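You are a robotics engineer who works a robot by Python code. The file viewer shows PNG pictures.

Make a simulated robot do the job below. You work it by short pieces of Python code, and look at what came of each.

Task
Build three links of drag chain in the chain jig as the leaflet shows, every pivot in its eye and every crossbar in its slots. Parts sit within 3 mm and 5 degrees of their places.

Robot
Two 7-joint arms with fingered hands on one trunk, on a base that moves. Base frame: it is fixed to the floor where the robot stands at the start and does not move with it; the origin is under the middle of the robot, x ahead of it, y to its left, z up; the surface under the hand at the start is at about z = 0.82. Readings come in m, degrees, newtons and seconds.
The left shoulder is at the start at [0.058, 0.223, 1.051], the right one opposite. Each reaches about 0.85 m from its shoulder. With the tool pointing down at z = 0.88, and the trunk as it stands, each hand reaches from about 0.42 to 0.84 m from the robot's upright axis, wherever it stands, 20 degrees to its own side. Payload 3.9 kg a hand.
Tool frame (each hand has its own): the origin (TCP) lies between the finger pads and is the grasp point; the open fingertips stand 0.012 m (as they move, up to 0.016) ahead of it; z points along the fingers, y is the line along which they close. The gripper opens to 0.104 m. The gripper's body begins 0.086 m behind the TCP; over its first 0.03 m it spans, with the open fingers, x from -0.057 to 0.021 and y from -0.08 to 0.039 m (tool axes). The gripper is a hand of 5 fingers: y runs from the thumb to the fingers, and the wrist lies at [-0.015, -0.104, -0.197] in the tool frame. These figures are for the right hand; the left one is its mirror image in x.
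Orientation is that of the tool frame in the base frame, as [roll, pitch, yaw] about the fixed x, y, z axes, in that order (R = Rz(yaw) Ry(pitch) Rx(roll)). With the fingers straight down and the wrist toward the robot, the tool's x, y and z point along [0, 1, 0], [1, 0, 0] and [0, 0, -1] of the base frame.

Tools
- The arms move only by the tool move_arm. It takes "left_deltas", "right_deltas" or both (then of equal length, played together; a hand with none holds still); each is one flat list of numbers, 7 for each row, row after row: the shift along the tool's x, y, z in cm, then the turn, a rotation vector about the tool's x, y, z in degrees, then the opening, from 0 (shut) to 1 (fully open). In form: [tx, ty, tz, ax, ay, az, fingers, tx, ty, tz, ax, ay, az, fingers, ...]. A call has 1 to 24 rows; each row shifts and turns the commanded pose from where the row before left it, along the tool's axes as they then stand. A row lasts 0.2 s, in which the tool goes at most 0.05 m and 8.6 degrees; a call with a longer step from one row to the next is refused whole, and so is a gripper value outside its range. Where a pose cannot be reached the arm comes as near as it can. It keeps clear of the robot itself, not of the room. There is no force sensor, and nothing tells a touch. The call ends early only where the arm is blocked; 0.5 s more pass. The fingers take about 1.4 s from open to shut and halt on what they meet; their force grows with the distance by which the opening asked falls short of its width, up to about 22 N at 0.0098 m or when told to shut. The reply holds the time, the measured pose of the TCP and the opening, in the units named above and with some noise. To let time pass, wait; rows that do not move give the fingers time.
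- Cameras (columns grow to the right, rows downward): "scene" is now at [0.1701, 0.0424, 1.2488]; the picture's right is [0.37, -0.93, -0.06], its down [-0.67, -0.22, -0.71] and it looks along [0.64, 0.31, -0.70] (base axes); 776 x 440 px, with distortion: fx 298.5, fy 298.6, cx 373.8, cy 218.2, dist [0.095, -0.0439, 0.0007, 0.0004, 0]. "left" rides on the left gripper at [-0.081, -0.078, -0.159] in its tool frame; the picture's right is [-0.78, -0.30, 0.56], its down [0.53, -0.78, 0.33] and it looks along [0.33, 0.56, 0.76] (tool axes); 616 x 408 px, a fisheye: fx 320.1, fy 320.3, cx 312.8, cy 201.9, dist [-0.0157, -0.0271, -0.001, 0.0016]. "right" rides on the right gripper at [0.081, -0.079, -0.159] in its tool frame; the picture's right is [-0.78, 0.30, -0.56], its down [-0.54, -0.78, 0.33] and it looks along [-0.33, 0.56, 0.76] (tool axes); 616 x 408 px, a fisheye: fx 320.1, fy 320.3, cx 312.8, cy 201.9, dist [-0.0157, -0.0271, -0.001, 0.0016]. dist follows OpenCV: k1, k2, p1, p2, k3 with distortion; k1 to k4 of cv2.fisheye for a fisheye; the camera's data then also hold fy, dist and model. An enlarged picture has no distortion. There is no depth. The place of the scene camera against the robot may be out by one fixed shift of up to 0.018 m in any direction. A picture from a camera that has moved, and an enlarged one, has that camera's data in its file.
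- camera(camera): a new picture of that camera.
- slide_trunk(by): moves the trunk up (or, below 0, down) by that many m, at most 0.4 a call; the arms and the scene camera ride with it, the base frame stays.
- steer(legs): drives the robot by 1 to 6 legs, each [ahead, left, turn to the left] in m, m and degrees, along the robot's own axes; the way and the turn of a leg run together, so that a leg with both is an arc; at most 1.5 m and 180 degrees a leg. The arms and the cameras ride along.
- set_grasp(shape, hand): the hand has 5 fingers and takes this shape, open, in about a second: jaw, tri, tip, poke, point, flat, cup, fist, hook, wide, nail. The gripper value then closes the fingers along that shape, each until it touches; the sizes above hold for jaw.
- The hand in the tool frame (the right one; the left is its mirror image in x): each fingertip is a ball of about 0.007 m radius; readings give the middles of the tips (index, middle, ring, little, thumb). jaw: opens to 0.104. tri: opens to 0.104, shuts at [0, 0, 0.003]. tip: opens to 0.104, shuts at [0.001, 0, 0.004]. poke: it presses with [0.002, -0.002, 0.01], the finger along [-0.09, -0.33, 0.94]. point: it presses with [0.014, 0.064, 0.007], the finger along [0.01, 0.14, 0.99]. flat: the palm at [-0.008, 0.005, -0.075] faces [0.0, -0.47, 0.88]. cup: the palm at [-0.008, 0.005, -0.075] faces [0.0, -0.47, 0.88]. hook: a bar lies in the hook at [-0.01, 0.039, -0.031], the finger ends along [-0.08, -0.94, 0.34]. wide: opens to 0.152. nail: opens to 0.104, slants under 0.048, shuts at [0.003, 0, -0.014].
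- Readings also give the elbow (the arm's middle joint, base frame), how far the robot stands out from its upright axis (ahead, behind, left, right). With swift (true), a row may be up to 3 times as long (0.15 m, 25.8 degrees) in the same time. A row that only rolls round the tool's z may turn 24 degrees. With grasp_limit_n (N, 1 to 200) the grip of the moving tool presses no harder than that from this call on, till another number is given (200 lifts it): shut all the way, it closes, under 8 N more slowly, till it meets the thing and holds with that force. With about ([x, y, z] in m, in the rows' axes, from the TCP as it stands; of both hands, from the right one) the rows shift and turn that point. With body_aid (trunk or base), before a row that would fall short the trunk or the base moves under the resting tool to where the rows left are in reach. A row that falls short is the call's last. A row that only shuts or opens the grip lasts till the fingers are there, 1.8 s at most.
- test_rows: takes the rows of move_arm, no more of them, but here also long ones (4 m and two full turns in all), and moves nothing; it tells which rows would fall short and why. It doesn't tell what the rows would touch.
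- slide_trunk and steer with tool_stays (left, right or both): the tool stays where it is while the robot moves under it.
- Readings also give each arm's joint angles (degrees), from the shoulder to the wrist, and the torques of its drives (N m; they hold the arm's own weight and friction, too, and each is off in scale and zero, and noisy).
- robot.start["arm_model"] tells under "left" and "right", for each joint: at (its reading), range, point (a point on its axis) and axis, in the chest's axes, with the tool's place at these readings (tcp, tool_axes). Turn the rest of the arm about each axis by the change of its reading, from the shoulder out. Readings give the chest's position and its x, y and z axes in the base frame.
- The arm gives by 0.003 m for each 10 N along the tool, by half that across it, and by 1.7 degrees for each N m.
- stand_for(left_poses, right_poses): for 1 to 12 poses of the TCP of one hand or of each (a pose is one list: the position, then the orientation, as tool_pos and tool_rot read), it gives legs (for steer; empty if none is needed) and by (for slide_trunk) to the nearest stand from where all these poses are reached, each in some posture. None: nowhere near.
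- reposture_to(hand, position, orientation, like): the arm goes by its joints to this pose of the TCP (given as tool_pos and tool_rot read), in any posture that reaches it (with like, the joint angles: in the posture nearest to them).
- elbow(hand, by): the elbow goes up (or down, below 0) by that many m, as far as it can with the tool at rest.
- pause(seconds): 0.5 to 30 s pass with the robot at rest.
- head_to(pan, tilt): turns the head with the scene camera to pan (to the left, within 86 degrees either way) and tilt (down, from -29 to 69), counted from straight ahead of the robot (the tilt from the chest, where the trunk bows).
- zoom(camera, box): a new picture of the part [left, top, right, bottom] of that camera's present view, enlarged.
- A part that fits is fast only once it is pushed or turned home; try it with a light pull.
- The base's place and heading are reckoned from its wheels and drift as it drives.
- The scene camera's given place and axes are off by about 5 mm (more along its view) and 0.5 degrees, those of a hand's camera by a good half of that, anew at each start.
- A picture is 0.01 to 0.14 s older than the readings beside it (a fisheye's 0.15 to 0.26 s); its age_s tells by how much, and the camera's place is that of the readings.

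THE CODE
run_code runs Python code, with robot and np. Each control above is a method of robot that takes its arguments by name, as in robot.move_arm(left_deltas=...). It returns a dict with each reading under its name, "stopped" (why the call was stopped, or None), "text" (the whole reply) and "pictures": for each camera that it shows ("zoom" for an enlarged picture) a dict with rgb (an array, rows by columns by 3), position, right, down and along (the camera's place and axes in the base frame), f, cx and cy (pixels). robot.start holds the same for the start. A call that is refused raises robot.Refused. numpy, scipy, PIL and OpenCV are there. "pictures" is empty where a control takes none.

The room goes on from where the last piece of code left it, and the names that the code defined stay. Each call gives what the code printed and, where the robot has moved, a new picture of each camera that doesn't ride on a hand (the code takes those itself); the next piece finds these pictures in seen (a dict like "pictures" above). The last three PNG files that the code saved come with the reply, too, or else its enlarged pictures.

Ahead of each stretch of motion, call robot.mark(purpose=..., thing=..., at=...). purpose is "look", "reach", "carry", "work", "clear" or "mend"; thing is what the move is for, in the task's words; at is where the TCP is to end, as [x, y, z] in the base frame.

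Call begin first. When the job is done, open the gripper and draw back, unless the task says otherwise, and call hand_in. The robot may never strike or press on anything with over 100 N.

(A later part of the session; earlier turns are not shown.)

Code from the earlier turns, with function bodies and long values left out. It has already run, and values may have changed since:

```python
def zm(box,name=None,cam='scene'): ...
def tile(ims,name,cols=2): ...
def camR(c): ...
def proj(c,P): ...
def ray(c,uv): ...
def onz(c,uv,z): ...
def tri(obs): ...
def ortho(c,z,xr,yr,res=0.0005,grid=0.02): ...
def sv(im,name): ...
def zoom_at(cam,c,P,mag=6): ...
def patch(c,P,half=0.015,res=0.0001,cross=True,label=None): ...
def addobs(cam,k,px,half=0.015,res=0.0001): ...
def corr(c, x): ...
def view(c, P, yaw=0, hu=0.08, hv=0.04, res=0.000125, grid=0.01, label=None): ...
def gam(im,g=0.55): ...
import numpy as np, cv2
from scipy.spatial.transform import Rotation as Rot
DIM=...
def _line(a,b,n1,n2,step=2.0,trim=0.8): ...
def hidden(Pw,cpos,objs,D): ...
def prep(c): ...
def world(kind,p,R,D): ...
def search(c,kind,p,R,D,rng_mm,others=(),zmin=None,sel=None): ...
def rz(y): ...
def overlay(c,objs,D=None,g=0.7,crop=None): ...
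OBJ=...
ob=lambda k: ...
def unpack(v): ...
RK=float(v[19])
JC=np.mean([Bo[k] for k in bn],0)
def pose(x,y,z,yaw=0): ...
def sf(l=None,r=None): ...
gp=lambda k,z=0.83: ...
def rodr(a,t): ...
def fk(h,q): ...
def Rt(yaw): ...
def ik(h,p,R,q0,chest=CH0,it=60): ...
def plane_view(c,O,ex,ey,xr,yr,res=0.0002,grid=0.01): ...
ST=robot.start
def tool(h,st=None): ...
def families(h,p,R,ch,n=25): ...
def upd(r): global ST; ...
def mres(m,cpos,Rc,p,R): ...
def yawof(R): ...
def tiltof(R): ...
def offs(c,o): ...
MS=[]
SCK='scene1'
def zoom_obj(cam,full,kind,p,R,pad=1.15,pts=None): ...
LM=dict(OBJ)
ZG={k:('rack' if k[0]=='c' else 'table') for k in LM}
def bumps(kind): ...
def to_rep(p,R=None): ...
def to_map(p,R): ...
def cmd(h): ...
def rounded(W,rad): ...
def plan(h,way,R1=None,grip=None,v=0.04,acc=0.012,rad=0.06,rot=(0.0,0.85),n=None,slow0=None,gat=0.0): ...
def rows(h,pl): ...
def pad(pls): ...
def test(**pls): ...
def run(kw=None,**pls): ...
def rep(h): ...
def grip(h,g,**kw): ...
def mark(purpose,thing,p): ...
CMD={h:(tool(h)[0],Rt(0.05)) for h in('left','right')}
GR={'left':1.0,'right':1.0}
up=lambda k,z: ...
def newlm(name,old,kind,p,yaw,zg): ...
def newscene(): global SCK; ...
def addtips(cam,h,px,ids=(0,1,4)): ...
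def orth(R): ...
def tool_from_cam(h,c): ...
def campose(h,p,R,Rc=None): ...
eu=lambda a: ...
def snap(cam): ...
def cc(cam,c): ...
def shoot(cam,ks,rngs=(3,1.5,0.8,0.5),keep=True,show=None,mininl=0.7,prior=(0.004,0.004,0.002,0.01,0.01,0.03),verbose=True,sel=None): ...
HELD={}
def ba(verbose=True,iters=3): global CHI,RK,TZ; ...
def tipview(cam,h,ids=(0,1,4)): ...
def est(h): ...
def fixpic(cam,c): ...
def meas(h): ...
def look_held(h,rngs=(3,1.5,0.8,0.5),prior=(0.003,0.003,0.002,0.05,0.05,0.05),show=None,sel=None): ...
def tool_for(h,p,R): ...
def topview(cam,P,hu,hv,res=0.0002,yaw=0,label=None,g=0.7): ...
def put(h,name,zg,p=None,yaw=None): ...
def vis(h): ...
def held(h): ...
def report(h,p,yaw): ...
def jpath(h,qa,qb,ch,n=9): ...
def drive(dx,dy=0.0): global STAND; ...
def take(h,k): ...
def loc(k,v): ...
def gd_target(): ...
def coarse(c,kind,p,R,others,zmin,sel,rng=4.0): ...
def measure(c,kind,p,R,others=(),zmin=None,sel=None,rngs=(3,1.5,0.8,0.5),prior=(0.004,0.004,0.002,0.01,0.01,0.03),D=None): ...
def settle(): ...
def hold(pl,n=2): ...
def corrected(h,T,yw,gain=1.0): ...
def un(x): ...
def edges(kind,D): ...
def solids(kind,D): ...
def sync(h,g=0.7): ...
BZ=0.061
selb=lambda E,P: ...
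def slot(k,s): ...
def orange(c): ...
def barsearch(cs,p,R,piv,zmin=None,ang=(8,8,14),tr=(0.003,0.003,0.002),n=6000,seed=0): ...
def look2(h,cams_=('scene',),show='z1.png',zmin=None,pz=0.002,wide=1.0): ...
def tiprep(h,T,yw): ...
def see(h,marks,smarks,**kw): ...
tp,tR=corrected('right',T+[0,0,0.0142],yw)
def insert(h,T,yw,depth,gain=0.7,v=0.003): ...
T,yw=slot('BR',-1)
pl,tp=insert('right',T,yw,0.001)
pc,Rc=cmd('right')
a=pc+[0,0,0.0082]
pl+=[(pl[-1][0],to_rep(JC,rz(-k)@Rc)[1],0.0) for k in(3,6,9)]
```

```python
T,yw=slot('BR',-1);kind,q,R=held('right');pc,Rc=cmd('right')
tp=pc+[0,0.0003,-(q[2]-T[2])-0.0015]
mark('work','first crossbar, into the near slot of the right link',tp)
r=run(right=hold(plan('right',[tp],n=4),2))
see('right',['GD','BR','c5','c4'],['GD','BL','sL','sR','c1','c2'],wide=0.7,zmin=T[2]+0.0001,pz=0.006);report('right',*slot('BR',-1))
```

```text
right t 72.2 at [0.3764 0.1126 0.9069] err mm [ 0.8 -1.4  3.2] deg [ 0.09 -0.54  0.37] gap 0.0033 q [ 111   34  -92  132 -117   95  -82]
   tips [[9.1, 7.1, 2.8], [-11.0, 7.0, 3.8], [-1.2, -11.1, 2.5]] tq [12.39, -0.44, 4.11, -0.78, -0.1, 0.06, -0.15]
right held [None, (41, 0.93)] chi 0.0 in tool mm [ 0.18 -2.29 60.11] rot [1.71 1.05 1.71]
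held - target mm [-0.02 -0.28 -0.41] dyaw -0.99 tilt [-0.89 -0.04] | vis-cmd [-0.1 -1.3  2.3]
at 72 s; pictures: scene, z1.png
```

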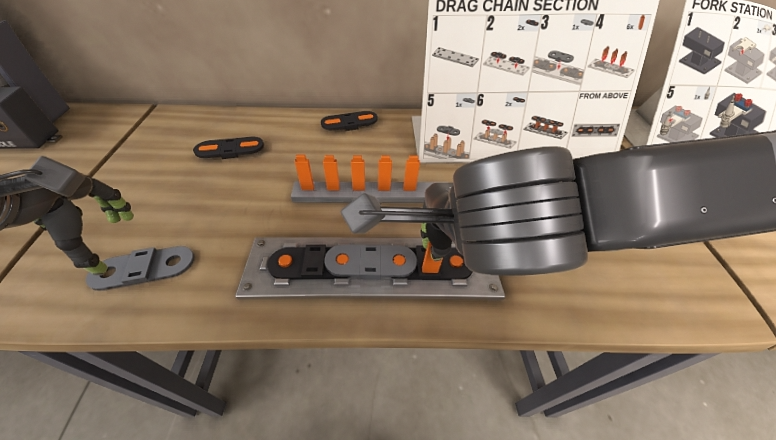

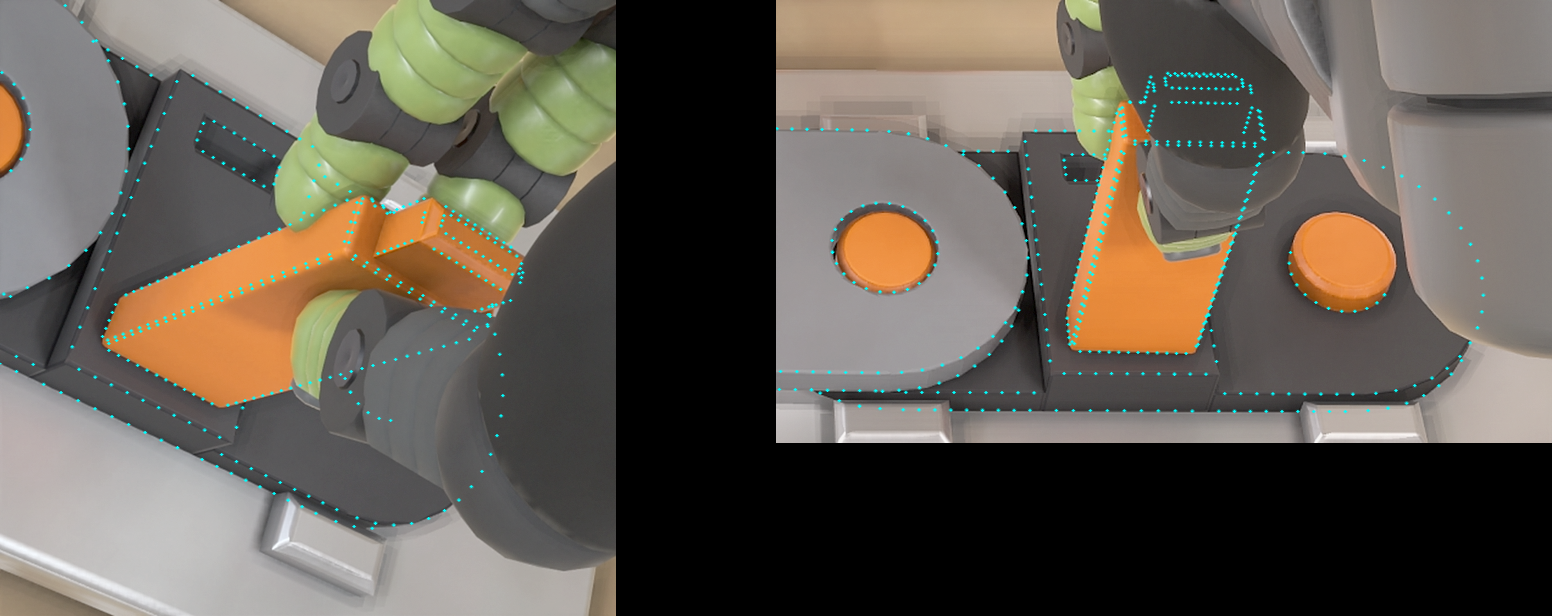

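```python
pc,Rc=cmd('right')
mark('work','first crossbar, press home and light pull',pc+[0,0,0.0045])
pl=[(to_rep(pc+[0,0,dz]),CMD['right'][1],0.0) for dz in(-0.0015,-0.003,-0.003,0.001,0.0045)]
r=run(right=hold(pl,2))
newscene();shoot('scene',['GD','BL','sL','sR','c1','c2'],verbose=False);shoot('right',['GD','c5','c4'],verbose=False);ba(False,2)
shoot('right',['BR'],keep=False);shoot('scene',['BR'],keep=False)
look2('right',wide=0.5,zmin=T[2]+0.0001,pz=0.006);report('right',*slot('BR',-1))
```

```text
right t 73.7 at [0.3752 0.1128 0.908 ] err mm [-0.5 -2.4 -0.4] deg [ 0.09 -0.44  0.37] gap 0.0035 q [ 111   34  -91  132 -117   96  -82]
   tips [[8.2, 7.5, 3.1], [-11.0, 7.0, 3.8], [-1.2, -11.1, 2.5]] tq [14.8, 0.28, 5.75, -0.61, -0.82, 0.26, -0.01]
right BR n 112 inl 0.93 d [-0.  -0.2  0.4] dyaw -0.79 [ 0.69 -0.11] 
scene BR n 119 inl 0.97 d [-0.6  0.5  2.4] dyaw -0.79 [0.38 0.35] 
right held [(57, 0.95), (54, 0.96)] chi 5.4 in tool mm [ 0.39 -2.24 59.12] rot [ 1.78  0.35 -0.07]
held - target mm [-0.39  0.26  1.57] dyaw -2.79 tilt [-1.45 -0.03] | vis-cmd [-0.4 -1.  -1.2]
at 74 s; pictures: scene, z1.png
```

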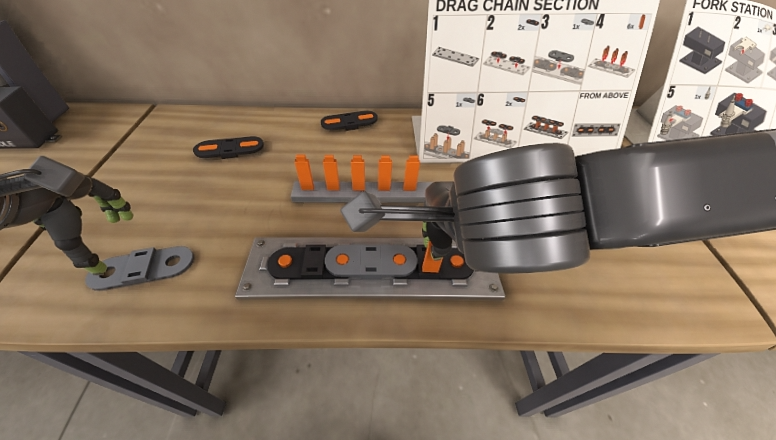

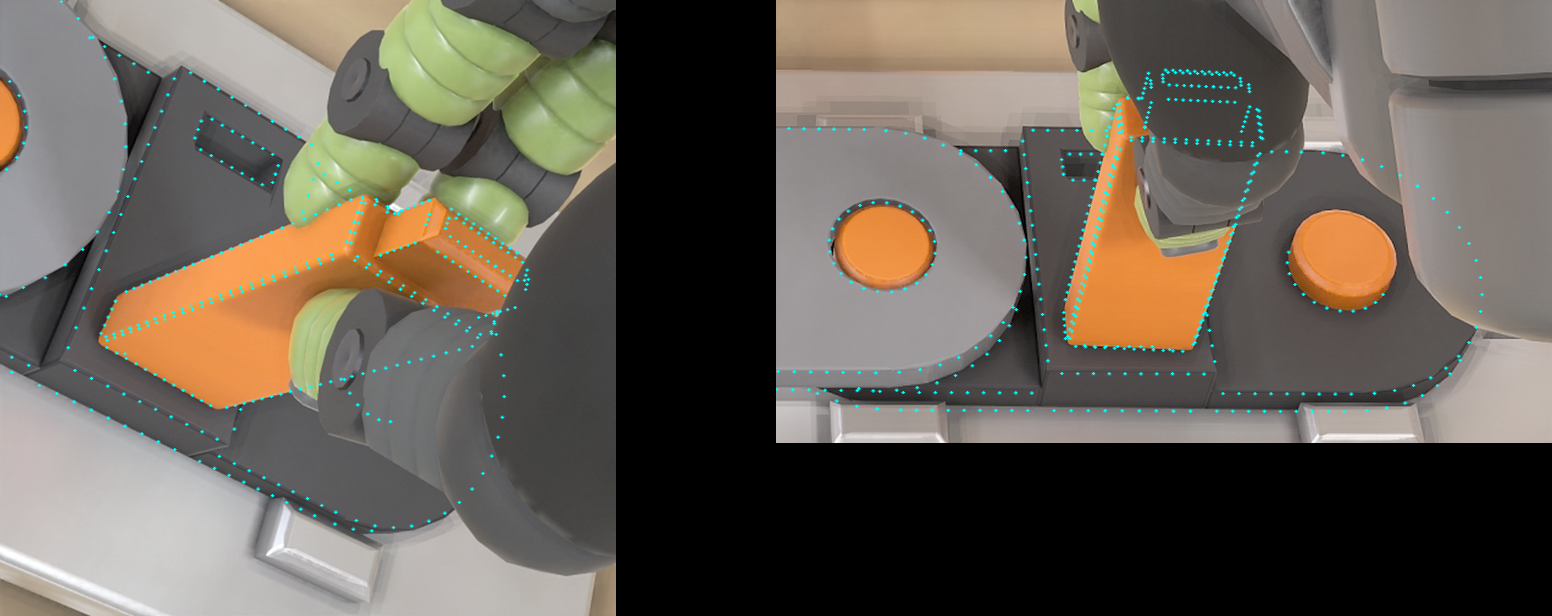

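```python
pc,Rc=cmd('right');dn=pc+[0,0,-0.004]
mark('work','first crossbar, set back down',dn)
r=run(right=hold(plan('right',[dn],n=2),1))
tp=up('c5',0.945)
mark('clear','first crossbar',np.r_[dn[:2],0.96])
r=grip('right',0.22)
HELD.pop('right');T,yw=slot('BR',-1);newlm('RN',None,'bar',T,yw,'bars')
CMD['right']=(to_rep(dn+[0,-0.001,0.001]),CMD['right'][1]);p0=cmd('right')[0]
pr=plan('right',[np.r_[p0[:2],0.972],up('c5',0.972),tp],Rt(0.2),0.25,rad=[0.02,0.02],v=0.035,acc=0.01,rot=(0.3,0.9),gat=0.3)
mark('reach','second crossbar',tp)
r=run(right=hold(pr,1))
def refresh(k):
    """a part that may have shifted gets a new entry in the map"""
    old=k+'~%d'%len(LM);LM[old]=[OBJ[k][0],OBJ[k][1].copy(),OBJ[k][2]];ZG[old]=ZG[k]
    for m in MS:
        if m['obj']==k: m['obj']=old
MS[:]=[m for m in MS if not(m['shot'] in('right@73.7',SCK) and m['obj']=='GD')]
refresh('BR');refresh('GD');refresh('BL')
newscene();o=shoot('scene',['RN','BR','GD','BL','sL','sR','c1','c2'],show='z1.png');o=shoot('right',['c5','c4','c3']);ba()
for k in('RN','BR','GD','BL'): print(k,OBJ[k])
```

```text
right t 74.4 at [0.3757 0.1134 0.9054] err mm [ 0.5 -1.4  2.3] deg [ 0.09 -0.54  0.37] gap 0.0035 q [ 111   34  -91  132 -117   95  -82]
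   tips [[8.2, 7.5, 3.1], [-11.0, 7.0, 3.8], [-1.2, -11.1, 2.5]] tq [12.32, -0.48, 4.32, -0.82, -0.4, 0.06, -0.05]
right t 76.0 at [0.3751 0.113  0.9048] err mm [-0.7 -2.1  1.1] deg [ 0.09 -0.44  0.27] gap 0.022 q [ 111   34  -92  132 -118   95  -81]
   tips [[7.7, 18.8, 4.4], [-9.1, 18.4, 3.7], [-1.0, -19.7, 3.0]] tq [14.1, -0.16, 5.1, -0.74, -0.71, 0.11, 0.01]
right t 78.6 at [0.5645 0.1277 0.9451] err mm [0.2 1.4 0.2] deg [-0.1  -0.4   0.25] gap 0.0246 q [ 111   26  -89   89 -114   79 -115]
   tips [[8.0, 19.4, 3.7], [-7.6, 20.2, 3.9], [0.4, -20.9, 3.8]] tq [18.02, 0.82, 5.91, -0.75, -0.72, -0.46, 0.02]
scene RN n 97 inl 1.00 d [ 0.4 -0.2 -0.3] dyaw -2.01 [ 0.07 -0.1 ] 
scene BR n 134 inl 0.93 d [-0.   0.3  0.6] dyaw -0.84 [0.32 0.18] 
scene GD n 229 inl 0.93 d [ 0.8 -0.3 -1.1] dyaw 0.68 [-0.04 -0.02] 
scene BL n 187 inl 0.95 d [ 0.6  0.4 -1. ] dyaw -0.01 [-0.21  0.09] 
scene sL n 183 inl 0.93 d [ 1.   0.5 -0.6] dyaw -0.06 [-0.04  0.08] 
scene sR n 184 inl 0.88 d [ 1.5  0.3 -0.9] dyaw 0.01 [-0.15 -0.07] 
scene c1 n 81 inl 1.00 d [ 1.6  0.6 -1.4] dyaw 0.38 [0.12 0.  ] 
scene c2 n 86 inl 1.00 d [-0.1  0.   0.1] dyaw 0.18 [-0.08 -0.05] 
right c5 n 72 inl 0.96 d [-0.   0.5 -2.1] dyaw -0.08 [ 0.01 -0.13] 
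right c4 n 67 inl 1.00 d [ 0.3  0.3 -1.9] dyaw 0.05 [-0.23 -0.04] 
right c3 n 51 inl 0.90 d [-0.2 -0.1 -1.2] dyaw 0.12 [-0.1   0.06] 
chi2 med/max 1.7 23.6 [('left@54.4', 'c3', 24)] TZ 0.8203 RK 0.8365 off 3 [ 0.76 -4.28] -0.242
  cal {'left': ([-2.5, 0.2, -1.4], [0.14, -0.31, 0.09]), 'right': ([0.4, 1.6, -2.4], [0.18, -0.15, 0.22])}
RN ['bar', array([0.3749, 0.1111, 0.8466]), -2.045124451222873]
BR ['bu', array([0.3943, 0.1114, 0.8324]), -0.706909108530564]
GD ['gd', array([0.3943, 0.2015, 0.8324]), 0.10115603081788842]
BL ['bu', array([0.394 , 0.2919, 0.8324]), 0.7132306406539335]
at 79 s; pictures: scene, z1.png
```

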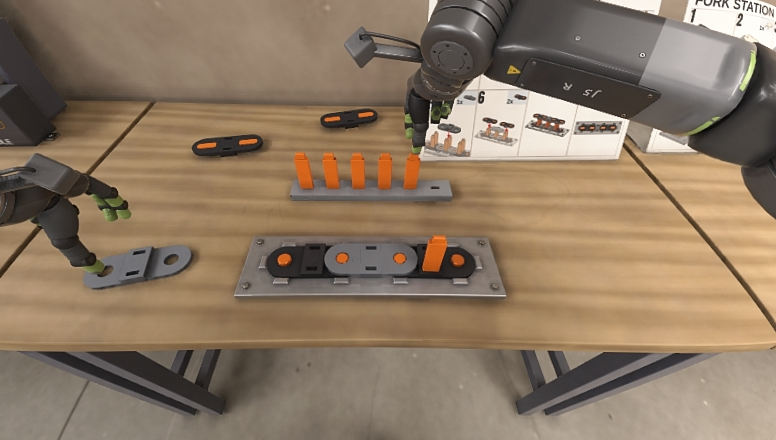

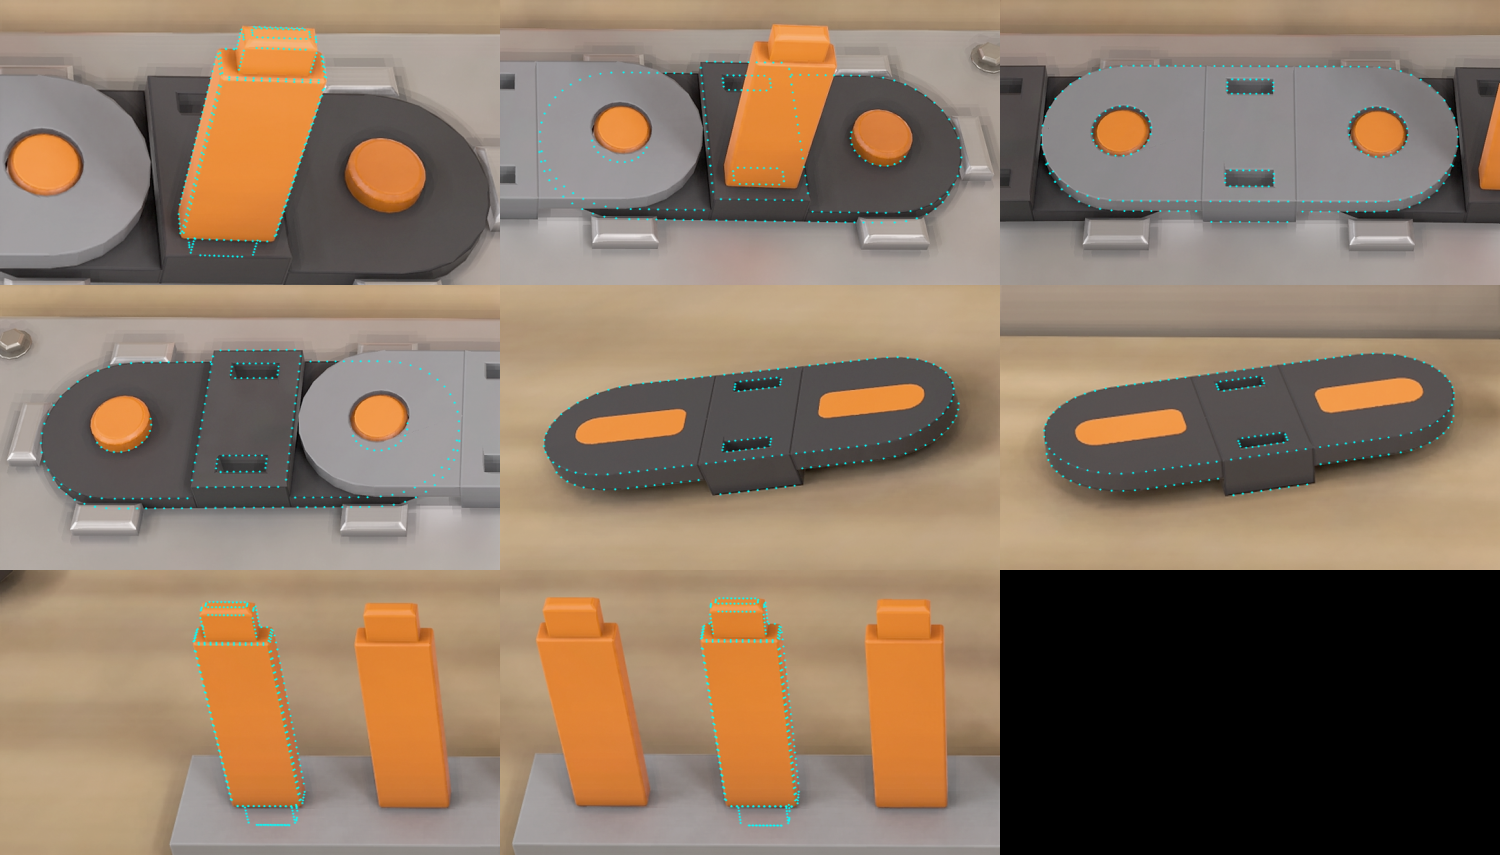

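```python
def grab(k,marks,g=0.025,h='right',thing='crossbar'):
    sync(h);tp=up(k,RK+BZ)+[0.0005,0.0006,-0.0003];mark('reach',thing,tp)
    r=run(**{h:hold(plan(h,[tp],Rt(0.2),v=0.015,acc=0.007),1)})
    shoot(h,[k]+marks,verbose=False);ba(False,2);take(h,k);e=HELD[h][1].copy();print('bar in tool',(e*1000).round(2))
    p0,R0_=cmd(h);d=R0_@np.array([e[0]+0.0002,e[1]+0.0003,0]);pl=[]
    if np.abs(d).max()>0.0008:
        pl=plan(h,[p0+d],grip=0.18,n=1);HELD[h][1]=e-R0_.T@d
    q=pl[-1] if pl else CMD[h]
    r=run(**{h:pl+[(q[0],q[1],g)]})
    return look_held(h,sel=selb,prior=(0.002,0.002,0.0005,0.03,0.03,0.05))
a=grab('c5',['c4','c3'],thing='second crossbar');sv(a,'z1.png')
```

```text
right t 80.2 at [0.5652 0.1277 0.8961] err mm [ 0.7  0.2 -2.1] deg [-0.2   0.2   0.26] gap 0.0246 q [ 106   26  -92   90 -118   76 -112]
   tips [[8.0, 19.4, 3.7], [-7.6, 20.2, 3.9], [0.4, -20.9, 3.8]] tq [18.21, -0.02, 6.77, -0.59, -0.65, -0.39, -0.06]
bar in tool [ 0.08  0.22 60.64]
right t 81.7 at [0.5652 0.1277 0.8962] err mm [ 0.8  0.2 -1.9] deg [-0.2   0.2   0.26] gap 0.0055 q [ 106   26  -92   90 -118   76 -112]
   tips [[8.1, 7.7, 3.7], [-8.1, 8.0, 4.0], [-0.6, -11.4, 3.1]] tq [18.6, 0.35, 6.56, -0.02, -0.63, -0.3, -0.03]
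right held bar n 72 inl 0.78 in tool mm [-1.53 -0.92 60.08] rot (base axes at yaw 0) [-0.22  0.54 -1.32]
at 82 s; pictures: scene, z1.png
```

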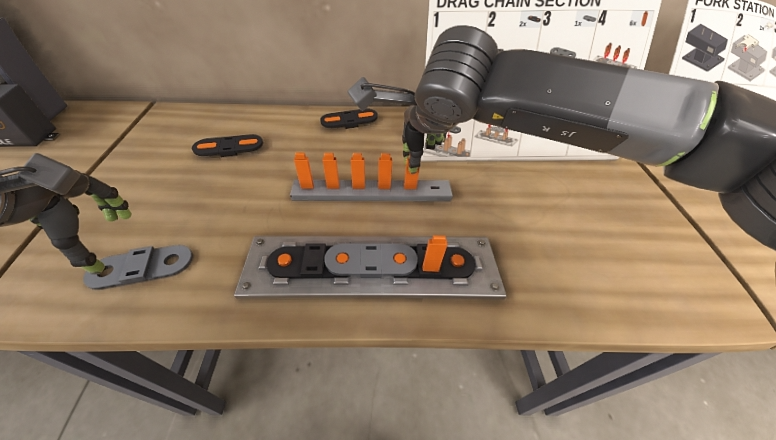

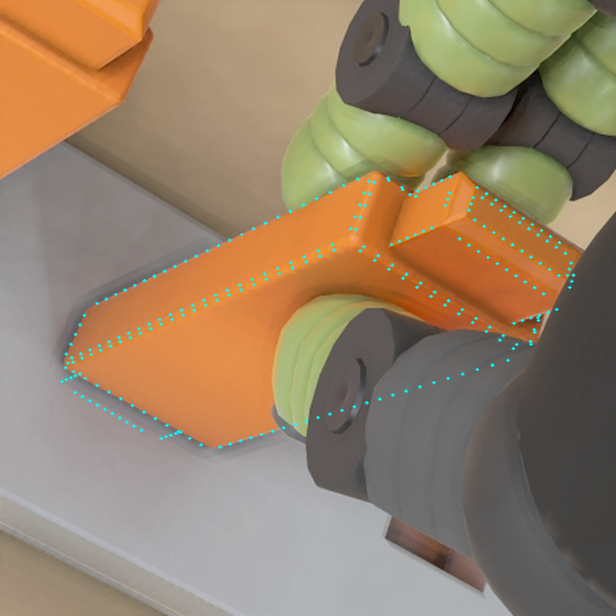

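```python
def carry(h,k,s,thing,pre=(-0.0015,0.0)):
    T,yw=slot(k,s);p0=cmd(h)[0];tp=T+[0.0015,0,0.0155+HELD[h][1][2]]+[0,-HELD[h][1][0],0]
    pr=plan(h,[np.r_[p0[:2],0.945],np.r_[tp[:2],0.945],tp],Rt(yw+0.5),rad=[0.022,0.015],v=0.03,acc=0.009,slow0=(0.012,0.008),rot=(0.35,0.9))
    mark('carry',thing,tp);return run(**{h:hold(pr,2)})
r=carry('right','BR',1,'second crossbar, to the far slot of the right link')
see('right',['GD','BR','RN','c4','c3'],['GD','BL','RN','sL','sR','c1','c2'],wide=1.2);tiprep('right',*slot('BR',1))
```

```text
right t 84.9 at [0.4149 0.1119 0.9207] err mm [ 0.2 -1.7 -2.2] deg [-0.2   0.3   0.06] gap 0.0055 q [ 112   36  -90  124 -114   89  -92]
   tips [[8.6, 8.7, 4.1], [-9.3, 8.6, 3.3], [-0.4, -12.7, 2.3]] tq [14.62, -0.12, 5.77, -1.16, -0.71, -0.07, -0.06]
right held [(81, 0.91), (50, 0.98)] chi 4.2 in tool mm [-1.07 -2.23 59.88] rot [0.01 1.14 1.56]
tab tip - slot mm [-1.88 -0.68  1.96] dyaw 2.10 tilt [1.36 0.13] | vis-cmd [-0.4 -1.3 -2.2]
at 85 s; pictures: scene, z1.png
```

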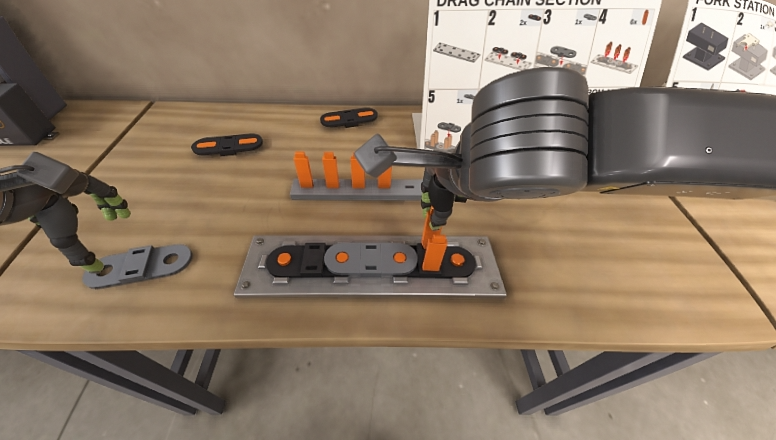

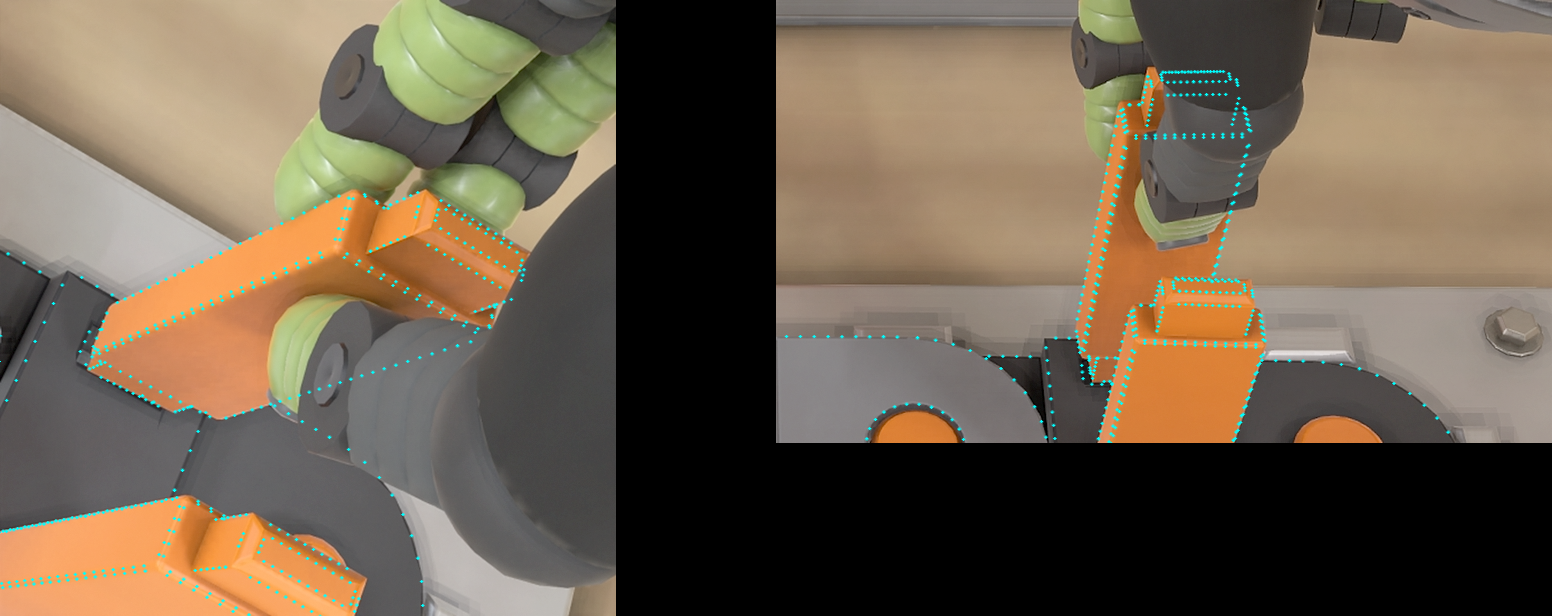

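```python
T,yw=slot('BR',1);pl,tp=insert('right',T,yw,-0.008,gain=0.8,v=0.002);pl=[pl[0]]+pl
mark('work','second crossbar, into the far slot of the right link',tp)
r=run(right=hold(pl,2))
see('right',['GD','BR','RN','c4','c3'],['GD','BL','RN','sL','sR','c1','c2'],wide=0.7,zmin=T[2]+0.0003,pz=0.004);tiprep('right',*slot('BR',1))
```

```text
right t 86.5 at [0.4156 0.1134 0.916 ] err mm [ 0.7  0.5 -0.7] deg [0.3  0.08 0.14] gap 0.0058 q [ 112   36  -90  125 -116   90  -90]
   tips [[9.0, 7.6, 3.8], [-9.3, 8.6, 3.3], [-0.4, -12.7, 2.3]] tq [13.09, -0.42, 4.94, -0.6, -0.4, -0.06, -0.09]
right held [(83, 0.89), (54, 0.98)] chi 1.3 in tool mm [-0.66 -3.73 58.03] rot [-0.07  2.21  2.11]
tab tip - slot mm [-0.35  2.37 -0.52] dyaw 0.96 tilt [ 1.23 -0.31] | vis-cmd [ 0.7  0.  -1. ]
at 87 s; pictures: scene, z1.png
```

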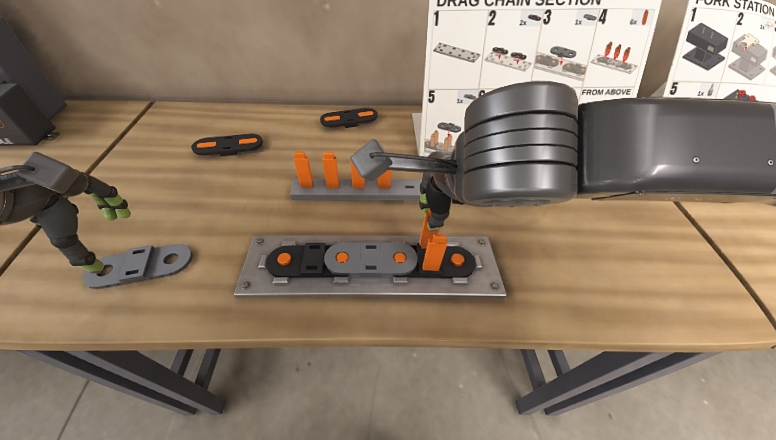

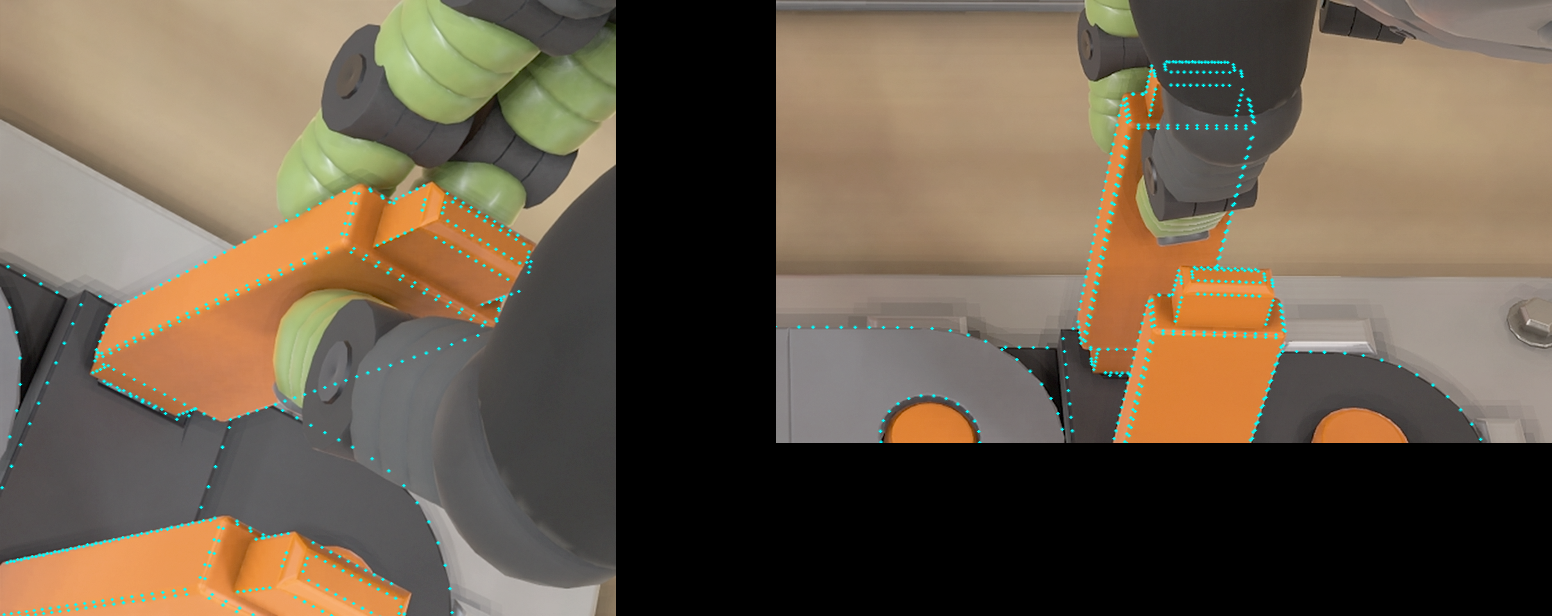

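```python
def nudge(h,d,lift,down,dyaw=0.0):
    pc,Rc=cmd(h);R1=to_rep(JC,rz(dyaw)@Rc)[1];g=GR[h];d=np.r_[d,0]
    pl=[]
    if lift: pl.append((to_rep(pc+0.3*d+[0,0,lift]),R1,g))
    pl+=[(to_rep(pc+d+[0,0,lift]),R1,g),(to_rep(pc+d+[0,0,(lift-down)/2]),R1,g),(to_rep(pc+d+[0,0,-down]),R1,g)]
    return pl,pc+d+[0,0,-down]
pl,tp=nudge('right',[0.0002,-0.0021],0.0025,0.0,-0.5)
mark('work','second crossbar, into the far slot of the right link',tp)
r=run(right=hold(pl,2))
see('right',['GD','BR','RN','c4','c3'],['GD','BL','RN','sL','sR','c1','c2'],wide=0.7,zmin=T[2]+0.0003,pz=0.004);tiprep('right',*slot('BR',1))
```

```text
right t 88.2 at [0.4159 0.1106 0.9159] err mm [ 0.8 -0.9 -0.9] deg [0.1  0.19 0.14] gap 0.0044 q [ 112   36  -90  125 -116   90  -89]
   tips [[8.3, 7.1, 3.6], [-7.9, 7.4, 4.2], [-0.4, -13.5, 3.1]] tq [14.98, -0.37, 5.82, -0.99, -0.73, -0.08, -0.04]
right held [(48, 0.92), (44, 1.0)] chi 1.2 in tool mm [-0.1  -3.19 59.08] rot [0.8  1.23 3.69]
tab tip - slot mm [-0.03  0.29 -2.41] dyaw 2.03 tilt [ 0.35 -1.  ] | vis-cmd [ 0.2 -0.6 -1.9]
at 88 s; pictures: scene, z1.png
```

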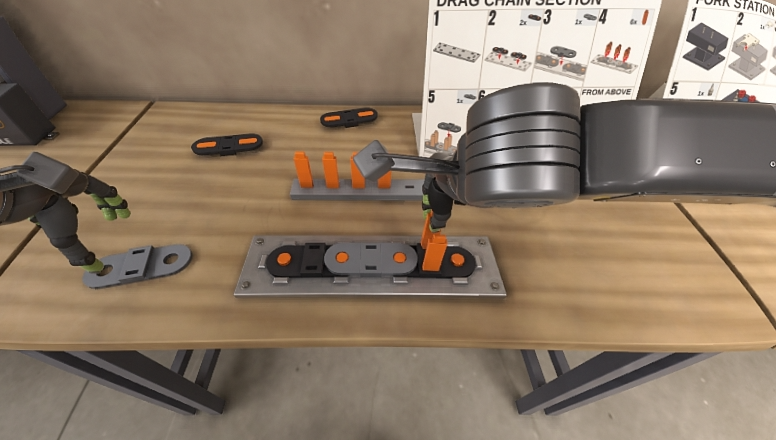

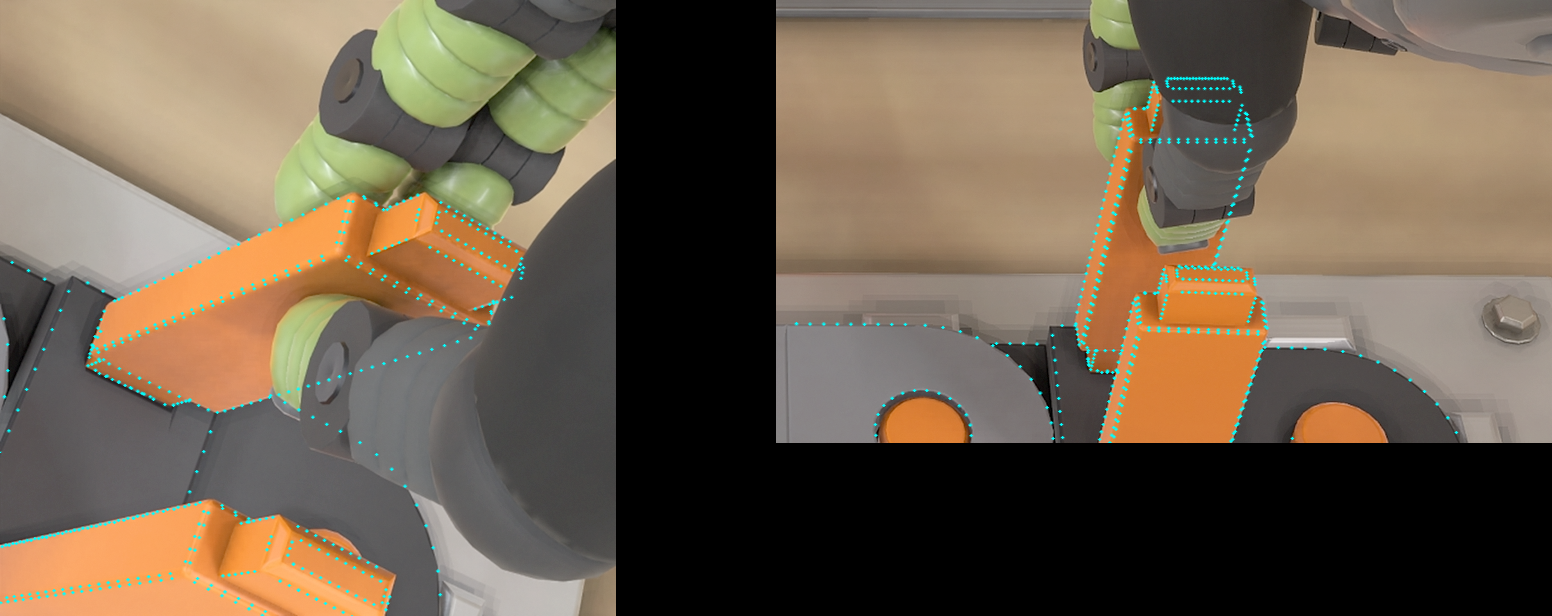

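```python
def home(h,k,s,thing,extra=0.003):
    T,yw=slot(k,s);kind,q,R=held(h);pc,Rc=cmd(h)
    tp=pc+np.r_[-R[:2,2]*0.06*0.6,-(q[2]-T[2])-extra]
    mark('work',thing,tp);return run(**{h:hold(plan(h,[tp],n=4),2)})
r=home('right','BR',1,'second crossbar, into the far slot of the right link')
see('right',['GD','BR','RN','c4','c3'],['GD','BL','RN','sL','sR','c1','c2'],wide=0.7,zmin=T[2]+0.0001,pz=0.006);report('right',*slot('BR',1))
```

```text
right t 89.8 at [0.4155 0.1115 0.9046] err mm [ 0.4 -0.4  0.8] deg [0.3  0.18 0.04] gap 0.0066 q [ 110   36  -91  125 -118   90  -88]
   tips [[9.5, 7.3, 3.8], [-8.3, 7.3, 3.0], [0.2, -12.4, 2.6]] tq [13.0, -0.81, 4.85, -0.59, -0.28, -0.1, -0.05]
right held [(31, 0.84), None] chi 0.1 in tool mm [-1.87 -2.48 58.37] rot [-0.84  1.1   4.36]
held - target mm [ 0.02 -0.37 -0.51] dyaw 2.66 tilt [0.12 0.52] | vis-cmd [-0.3 -0.  -0.1]
at 90 s; pictures: scene, z1.png
```

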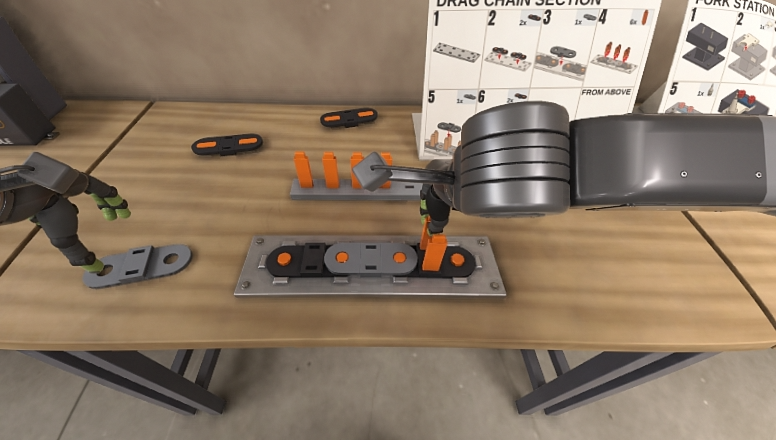

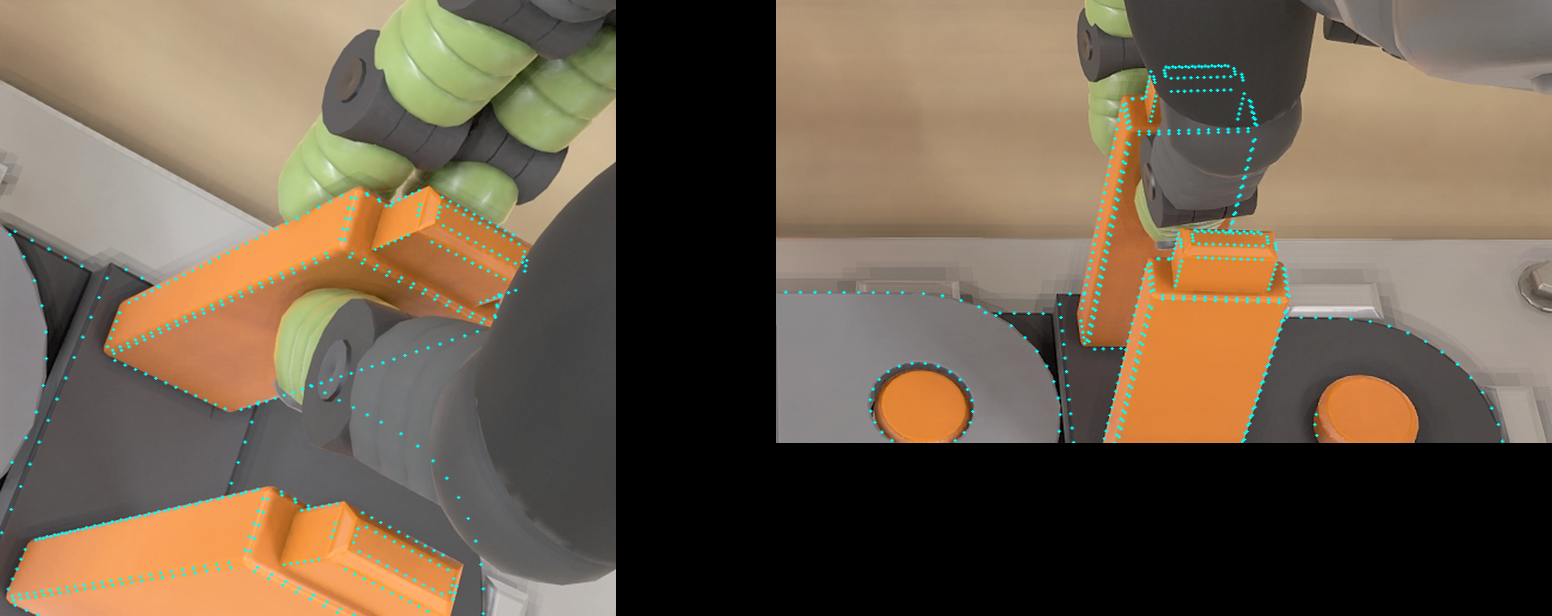

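```python
def release(h,name,k,s,nxt,thing,nthing,twist=0.0,g=0.15,smarks=(),hmarks=()):
    T,yw=slot(k,s);pc,Rc=cmd(h);a=pc+[0,0,0.002];R1=to_rep(JC,rz(twist)@Rc)[1]
    mark('clear',thing,np.r_[a[:2],0.96])
    run(**{h:[(to_rep(a),R1,GR[h]),(to_rep(a),R1,g)]})
    HELD.pop(h);newlm(name,None,'bar',T,yw,'bars')
    p0=cmd(h)[0]
    if nxt in OBJ:
        tp=up(nxt,0.945);pr=plan(h,[np.r_[p0[:2],0.975],up(nxt,0.975),tp],Rt(0.2),0.25,rad=[0.018,0.02],v=0.035,acc=0.01,rot=(0.3,0.9),gat=0.3)
    else:
        tp=np.array(nxt);pr=plan(h,[np.r_[p0[:2],0.975],tp],Rt(0),0.72,rad=0.018,v=0.035,acc=0.01,rot=(0.3,0.9),gat=0.3)
    mark('reach' if nxt in OBJ else 'clear',nthing,tp);run(**{h:hold(pr,2)})
    newscene();o=shoot('scene',list(smarks),show='z1.png');o=shoot(h,list(hmarks));ba()
    for j in (name,'BR','GD','BL'): print(j,OBJ[j])
release('right','RF','BR',1,'c4','second crossbar','third crossbar',-2.5,smarks=['RF','RN','BR','GD','BL','sL','sR','c1'],hmarks=['c4','c3','c2'])
```

```text
right t 91.5 at [0.4154 0.1115 0.9057] err mm [ 0.3 -0.5 -0.9] deg [0.2  0.08 0.14] gap 0.0159 q [ 110   35  -91  125 -118   92  -86]
   tips [[8.3, 15.9, 5.0], [-8.5, 14.9, 4.0], [-0.4, -15.3, 2.6]] tq [14.68, 0.52, 5.62, -0.68, -0.68, 0.01, -0.03]
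right t 94.3 at [0.5648 0.177  0.9442] err mm [ 1.1  0.1 -1.7] deg [0.3  0.4  0.05] gap 0.0269 q [ 110   18  -89   84 -114   80 -112]
   tips [[9.2, 19.4, 4.6], [-7.9, 21.1, 3.7], [-0.5, -20.8, 3.3]] tq [18.54, 0.93, 6.2, -0.41, -0.64, -0.34, 0.01]
scene RF n 55 inl 1.00 d [ 1.9 -0.1 -1.8] dyaw 0.45 [-0.03 -0.02] 
scene RN n 97 inl 1.00 d [-0.3  0.   0.3] dyaw -0.10 [ 0.2  -0.07] 
scene BR n 128 inl 0.92 d [-0.8  0.7  1.4] dyaw -0.12 [0.28 0.23] 
scene GD n 229 inl 0.93 d [ 0.2 -0.  -0.7] dyaw -0.01 [0.3  0.02] 
scene BL n 185 inl 0.95 d [ 0.1 -0.  -0.1] dyaw 0.00 [-0.13  0.07] 
scene sL n 183 inl 0.96 d [-0.1 -0.1 -0.1] dyaw -0.00 [0.02 0.08] 
scene sR n 168 inl 0.90 d [-0.5 -0.2  0.2] dyaw 0.01 [-0.11 -0.02] 
scene c1 n 86 inl 0.99 d [ 0.6  0.2 -0.7] dyaw 0.06 [0.27 0.06] 
right c4 n 90 inl 0.97 d [ 0.3 -0.2  1.7] dyaw -0.30 [-0.08 -0.  ] 
right c3 n 76 inl 1.00 d [ 0.3 -0.3  1.7] dyaw 0.19 [-0.07 -0.08] 
right c2 n 63 inl 0.92 d [ 0.8 -0.3  0.2] dyaw 0.09 [0.13 0.06] 
chi2 med/max 1.6 24.1 [('left@54.4', 'c3', 24)] TZ 0.8203 RK 0.8365 off 3 [ 0.62 -4.3 ] -0.251
  cal {'left': ([-2.5, 0.1, -1.4], [0.14, -0.31, 0.09]), 'right': ([0.3, 1.8, -2.2], [0.19, -0.15, 0.23])}
RF ['bar', array([0.4138, 0.111 , 0.8465]), 0.3995511734395255]
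BR ['bu', array([0.3944, 0.1109, 0.8323]), -0.6637757647769529]
GD ['gd', array([0.3945, 0.2015, 0.8323]), 0.08184848724254802]
BL ['bu', array([0.3941, 0.2919, 0.8323]), 0.7077124998390844]
at 94 s; pictures: scene, z1.png
```

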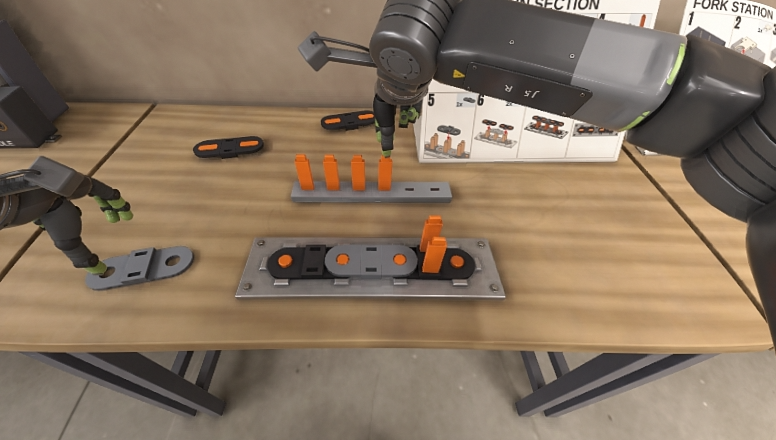

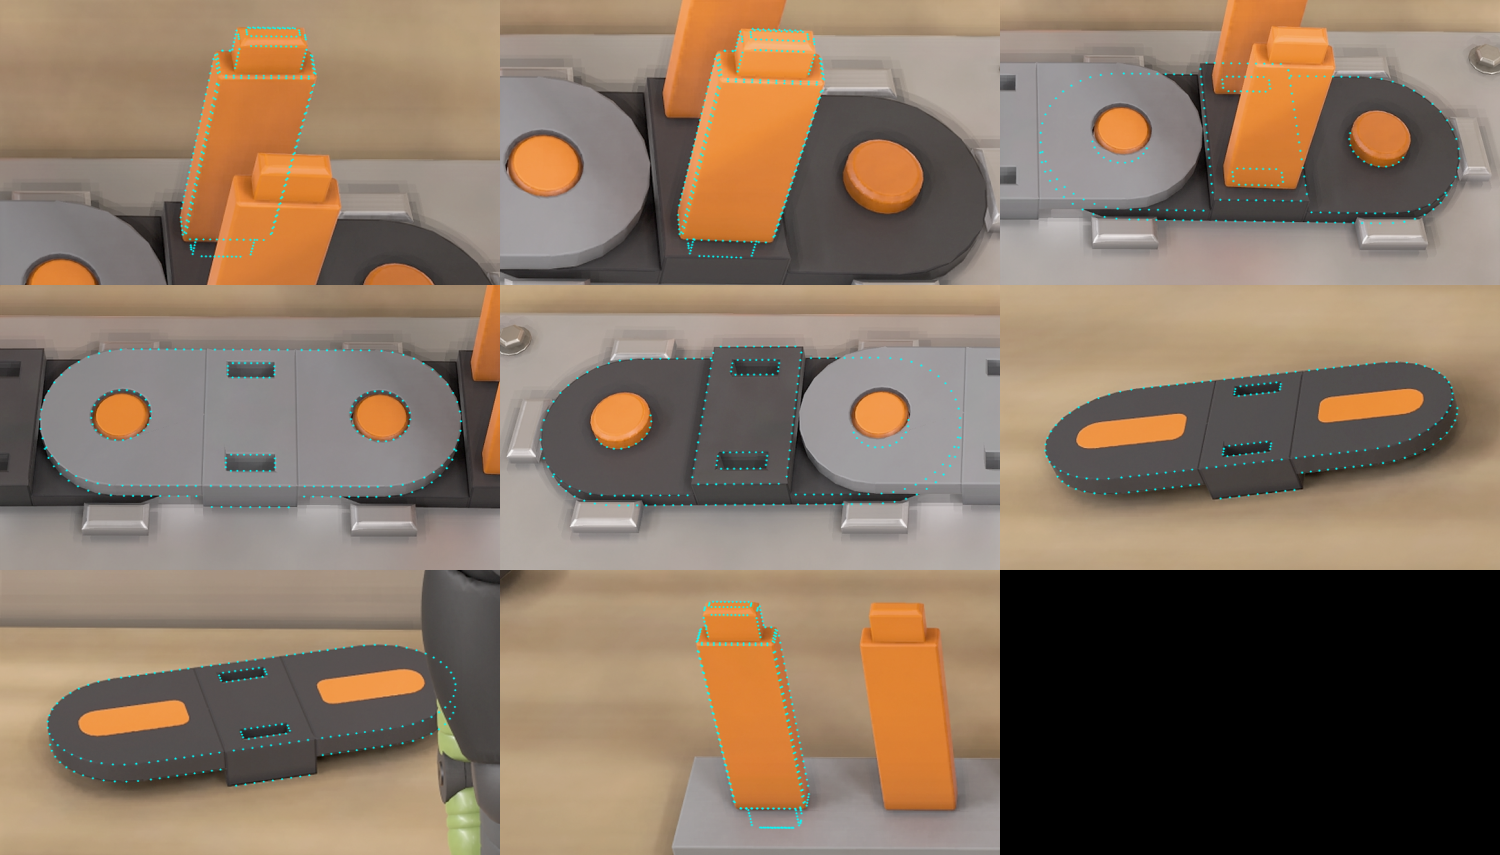

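```python
def grab(k,marks,g=0.025,h='right',thing='crossbar'):
    sync(h);tp=up(k,RK+BZ)+[0.0003,0.0,0.0];mark('reach',thing,tp)
    r=run(**{h:hold(plan(h,[tp],Rt(0.2),v=0.015,acc=0.007),2)})
    shoot(h,[k]+marks,verbose=False);ba(False,2);take(h,k);e=HELD[h][1].copy();print('bar in tool',(e*1000).round(2))
    p0,R0_=cmd(h);d=R0_@np.array([e[0]+0.0002,e[1]+0.0008,0]);pl=[]
    if np.abs(d).max()>0.0012:
        pl=plan(h,[p0+d],grip=0.18,n=1);HELD[h][1]=e-R0_.T@d
    q=pl[-1] if pl else CMD[h]
    r=run(**{h:pl+[(q[0],q[1],g)]})
    return look_held(h,sel=selb,prior=(0.002,0.002,0.0005,0.03,0.03,0.05))
def carry(h,k,s,thing):
    T,yw=slot(k,s);p0=cmd(h)[0];tp=T+[0.0028,0.0008,0.0165+HELD[h][1][2]]+[0,-HELD[h][1][0],0]
    pr=plan(h,[np.r_[p0[:2],0.945],np.r_[tp[:2],0.945],tp],Rt(yw-0.5),rad=[0.022,0.012],v=0.03,acc=0.009,slow0=(0.012,0.008),rot=(0.35,0.8))
    mark('carry',thing,tp);return run(**{h:hold(pr,2)})
a=grab('c4',['c3','c2'],thing='third crossbar');sv(a,'z2.png')
if ST['right_finger_gap']>0.003 and abs(HELD['right'][1][0])<0.003:
    r=carry('right','GD',-1,'third crossbar, to the near slot of the middle link')
    HM=['GD','BL','c3','c2'];SM=['GD','BL','RN','sL','sR','c1']
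    see('right',HM,SM,wide=1.2);tiprep('right',*slot('GD',-1))
```

```text
right t 96.0 at [0.5651 0.1764 0.8971] err mm [ 1.1 -1.1 -0.8] deg [ 0.1  -0.1   0.15] gap 0.0269 q [ 106   19  -92   86 -118   77 -109]
   tips [[9.2, 19.4, 4.6], [-7.9, 21.1, 3.7], [-0.5, -20.8, 3.3]] tq [18.86, 0.17, 6.36, -0.52, -0.6, -0.28, -0.07]
bar in tool [ 0.29 -0.1  60.62]
right t 97.6 at [0.5651 0.1765 0.8971] err mm [ 1.1 -0.9 -0.7] deg [ 0.1  -0.1   0.15] gap 0.0056 q [ 106   18  -92   86 -118   77 -109]
   tips [[8.3, 7.7, 4.4], [-8.9, 9.1, 2.6], [-0.2, -11.0, 3.2]] tq [18.72, 0.68, 6.21, -0.48, -0.63, -0.28, -0.04]
right held bar n 67 inl 0.90 in tool mm [-0.49 -0.69 60.09] rot (base axes at yaw 0) [-0.54  0.63  1.52]
right t 100.8 at [0.3784 0.2027 0.9224] err mm [ 0.4 -0.2 -0.7] deg [-0.3   0.    0.27] gap 0.0056 q [ 112   19  -89  121 -113   96  -79]
   tips [[8.4, 8.5, 3.9], [-8.3, 10.7, 3.3], [-0.2, -11.0, 3.2]] tq [14.8, 0.68, 5.6, -1.14, -0.7, 0.07, -0.05]
right held [(58, 0.84), (43, 0.98)] chi 3.6 in tool mm [-1.53 -0.58 61.17] rot [-1.26  0.07  4.42]
tab tip - slot mm [ 2.08 -0.74  3.78] dyaw 4.10 tilt [-0.    1.47] | vis-cmd [-0.2 -0.  -0.1]
at 101 s; pictures: scene, z2.png, z1.png
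```

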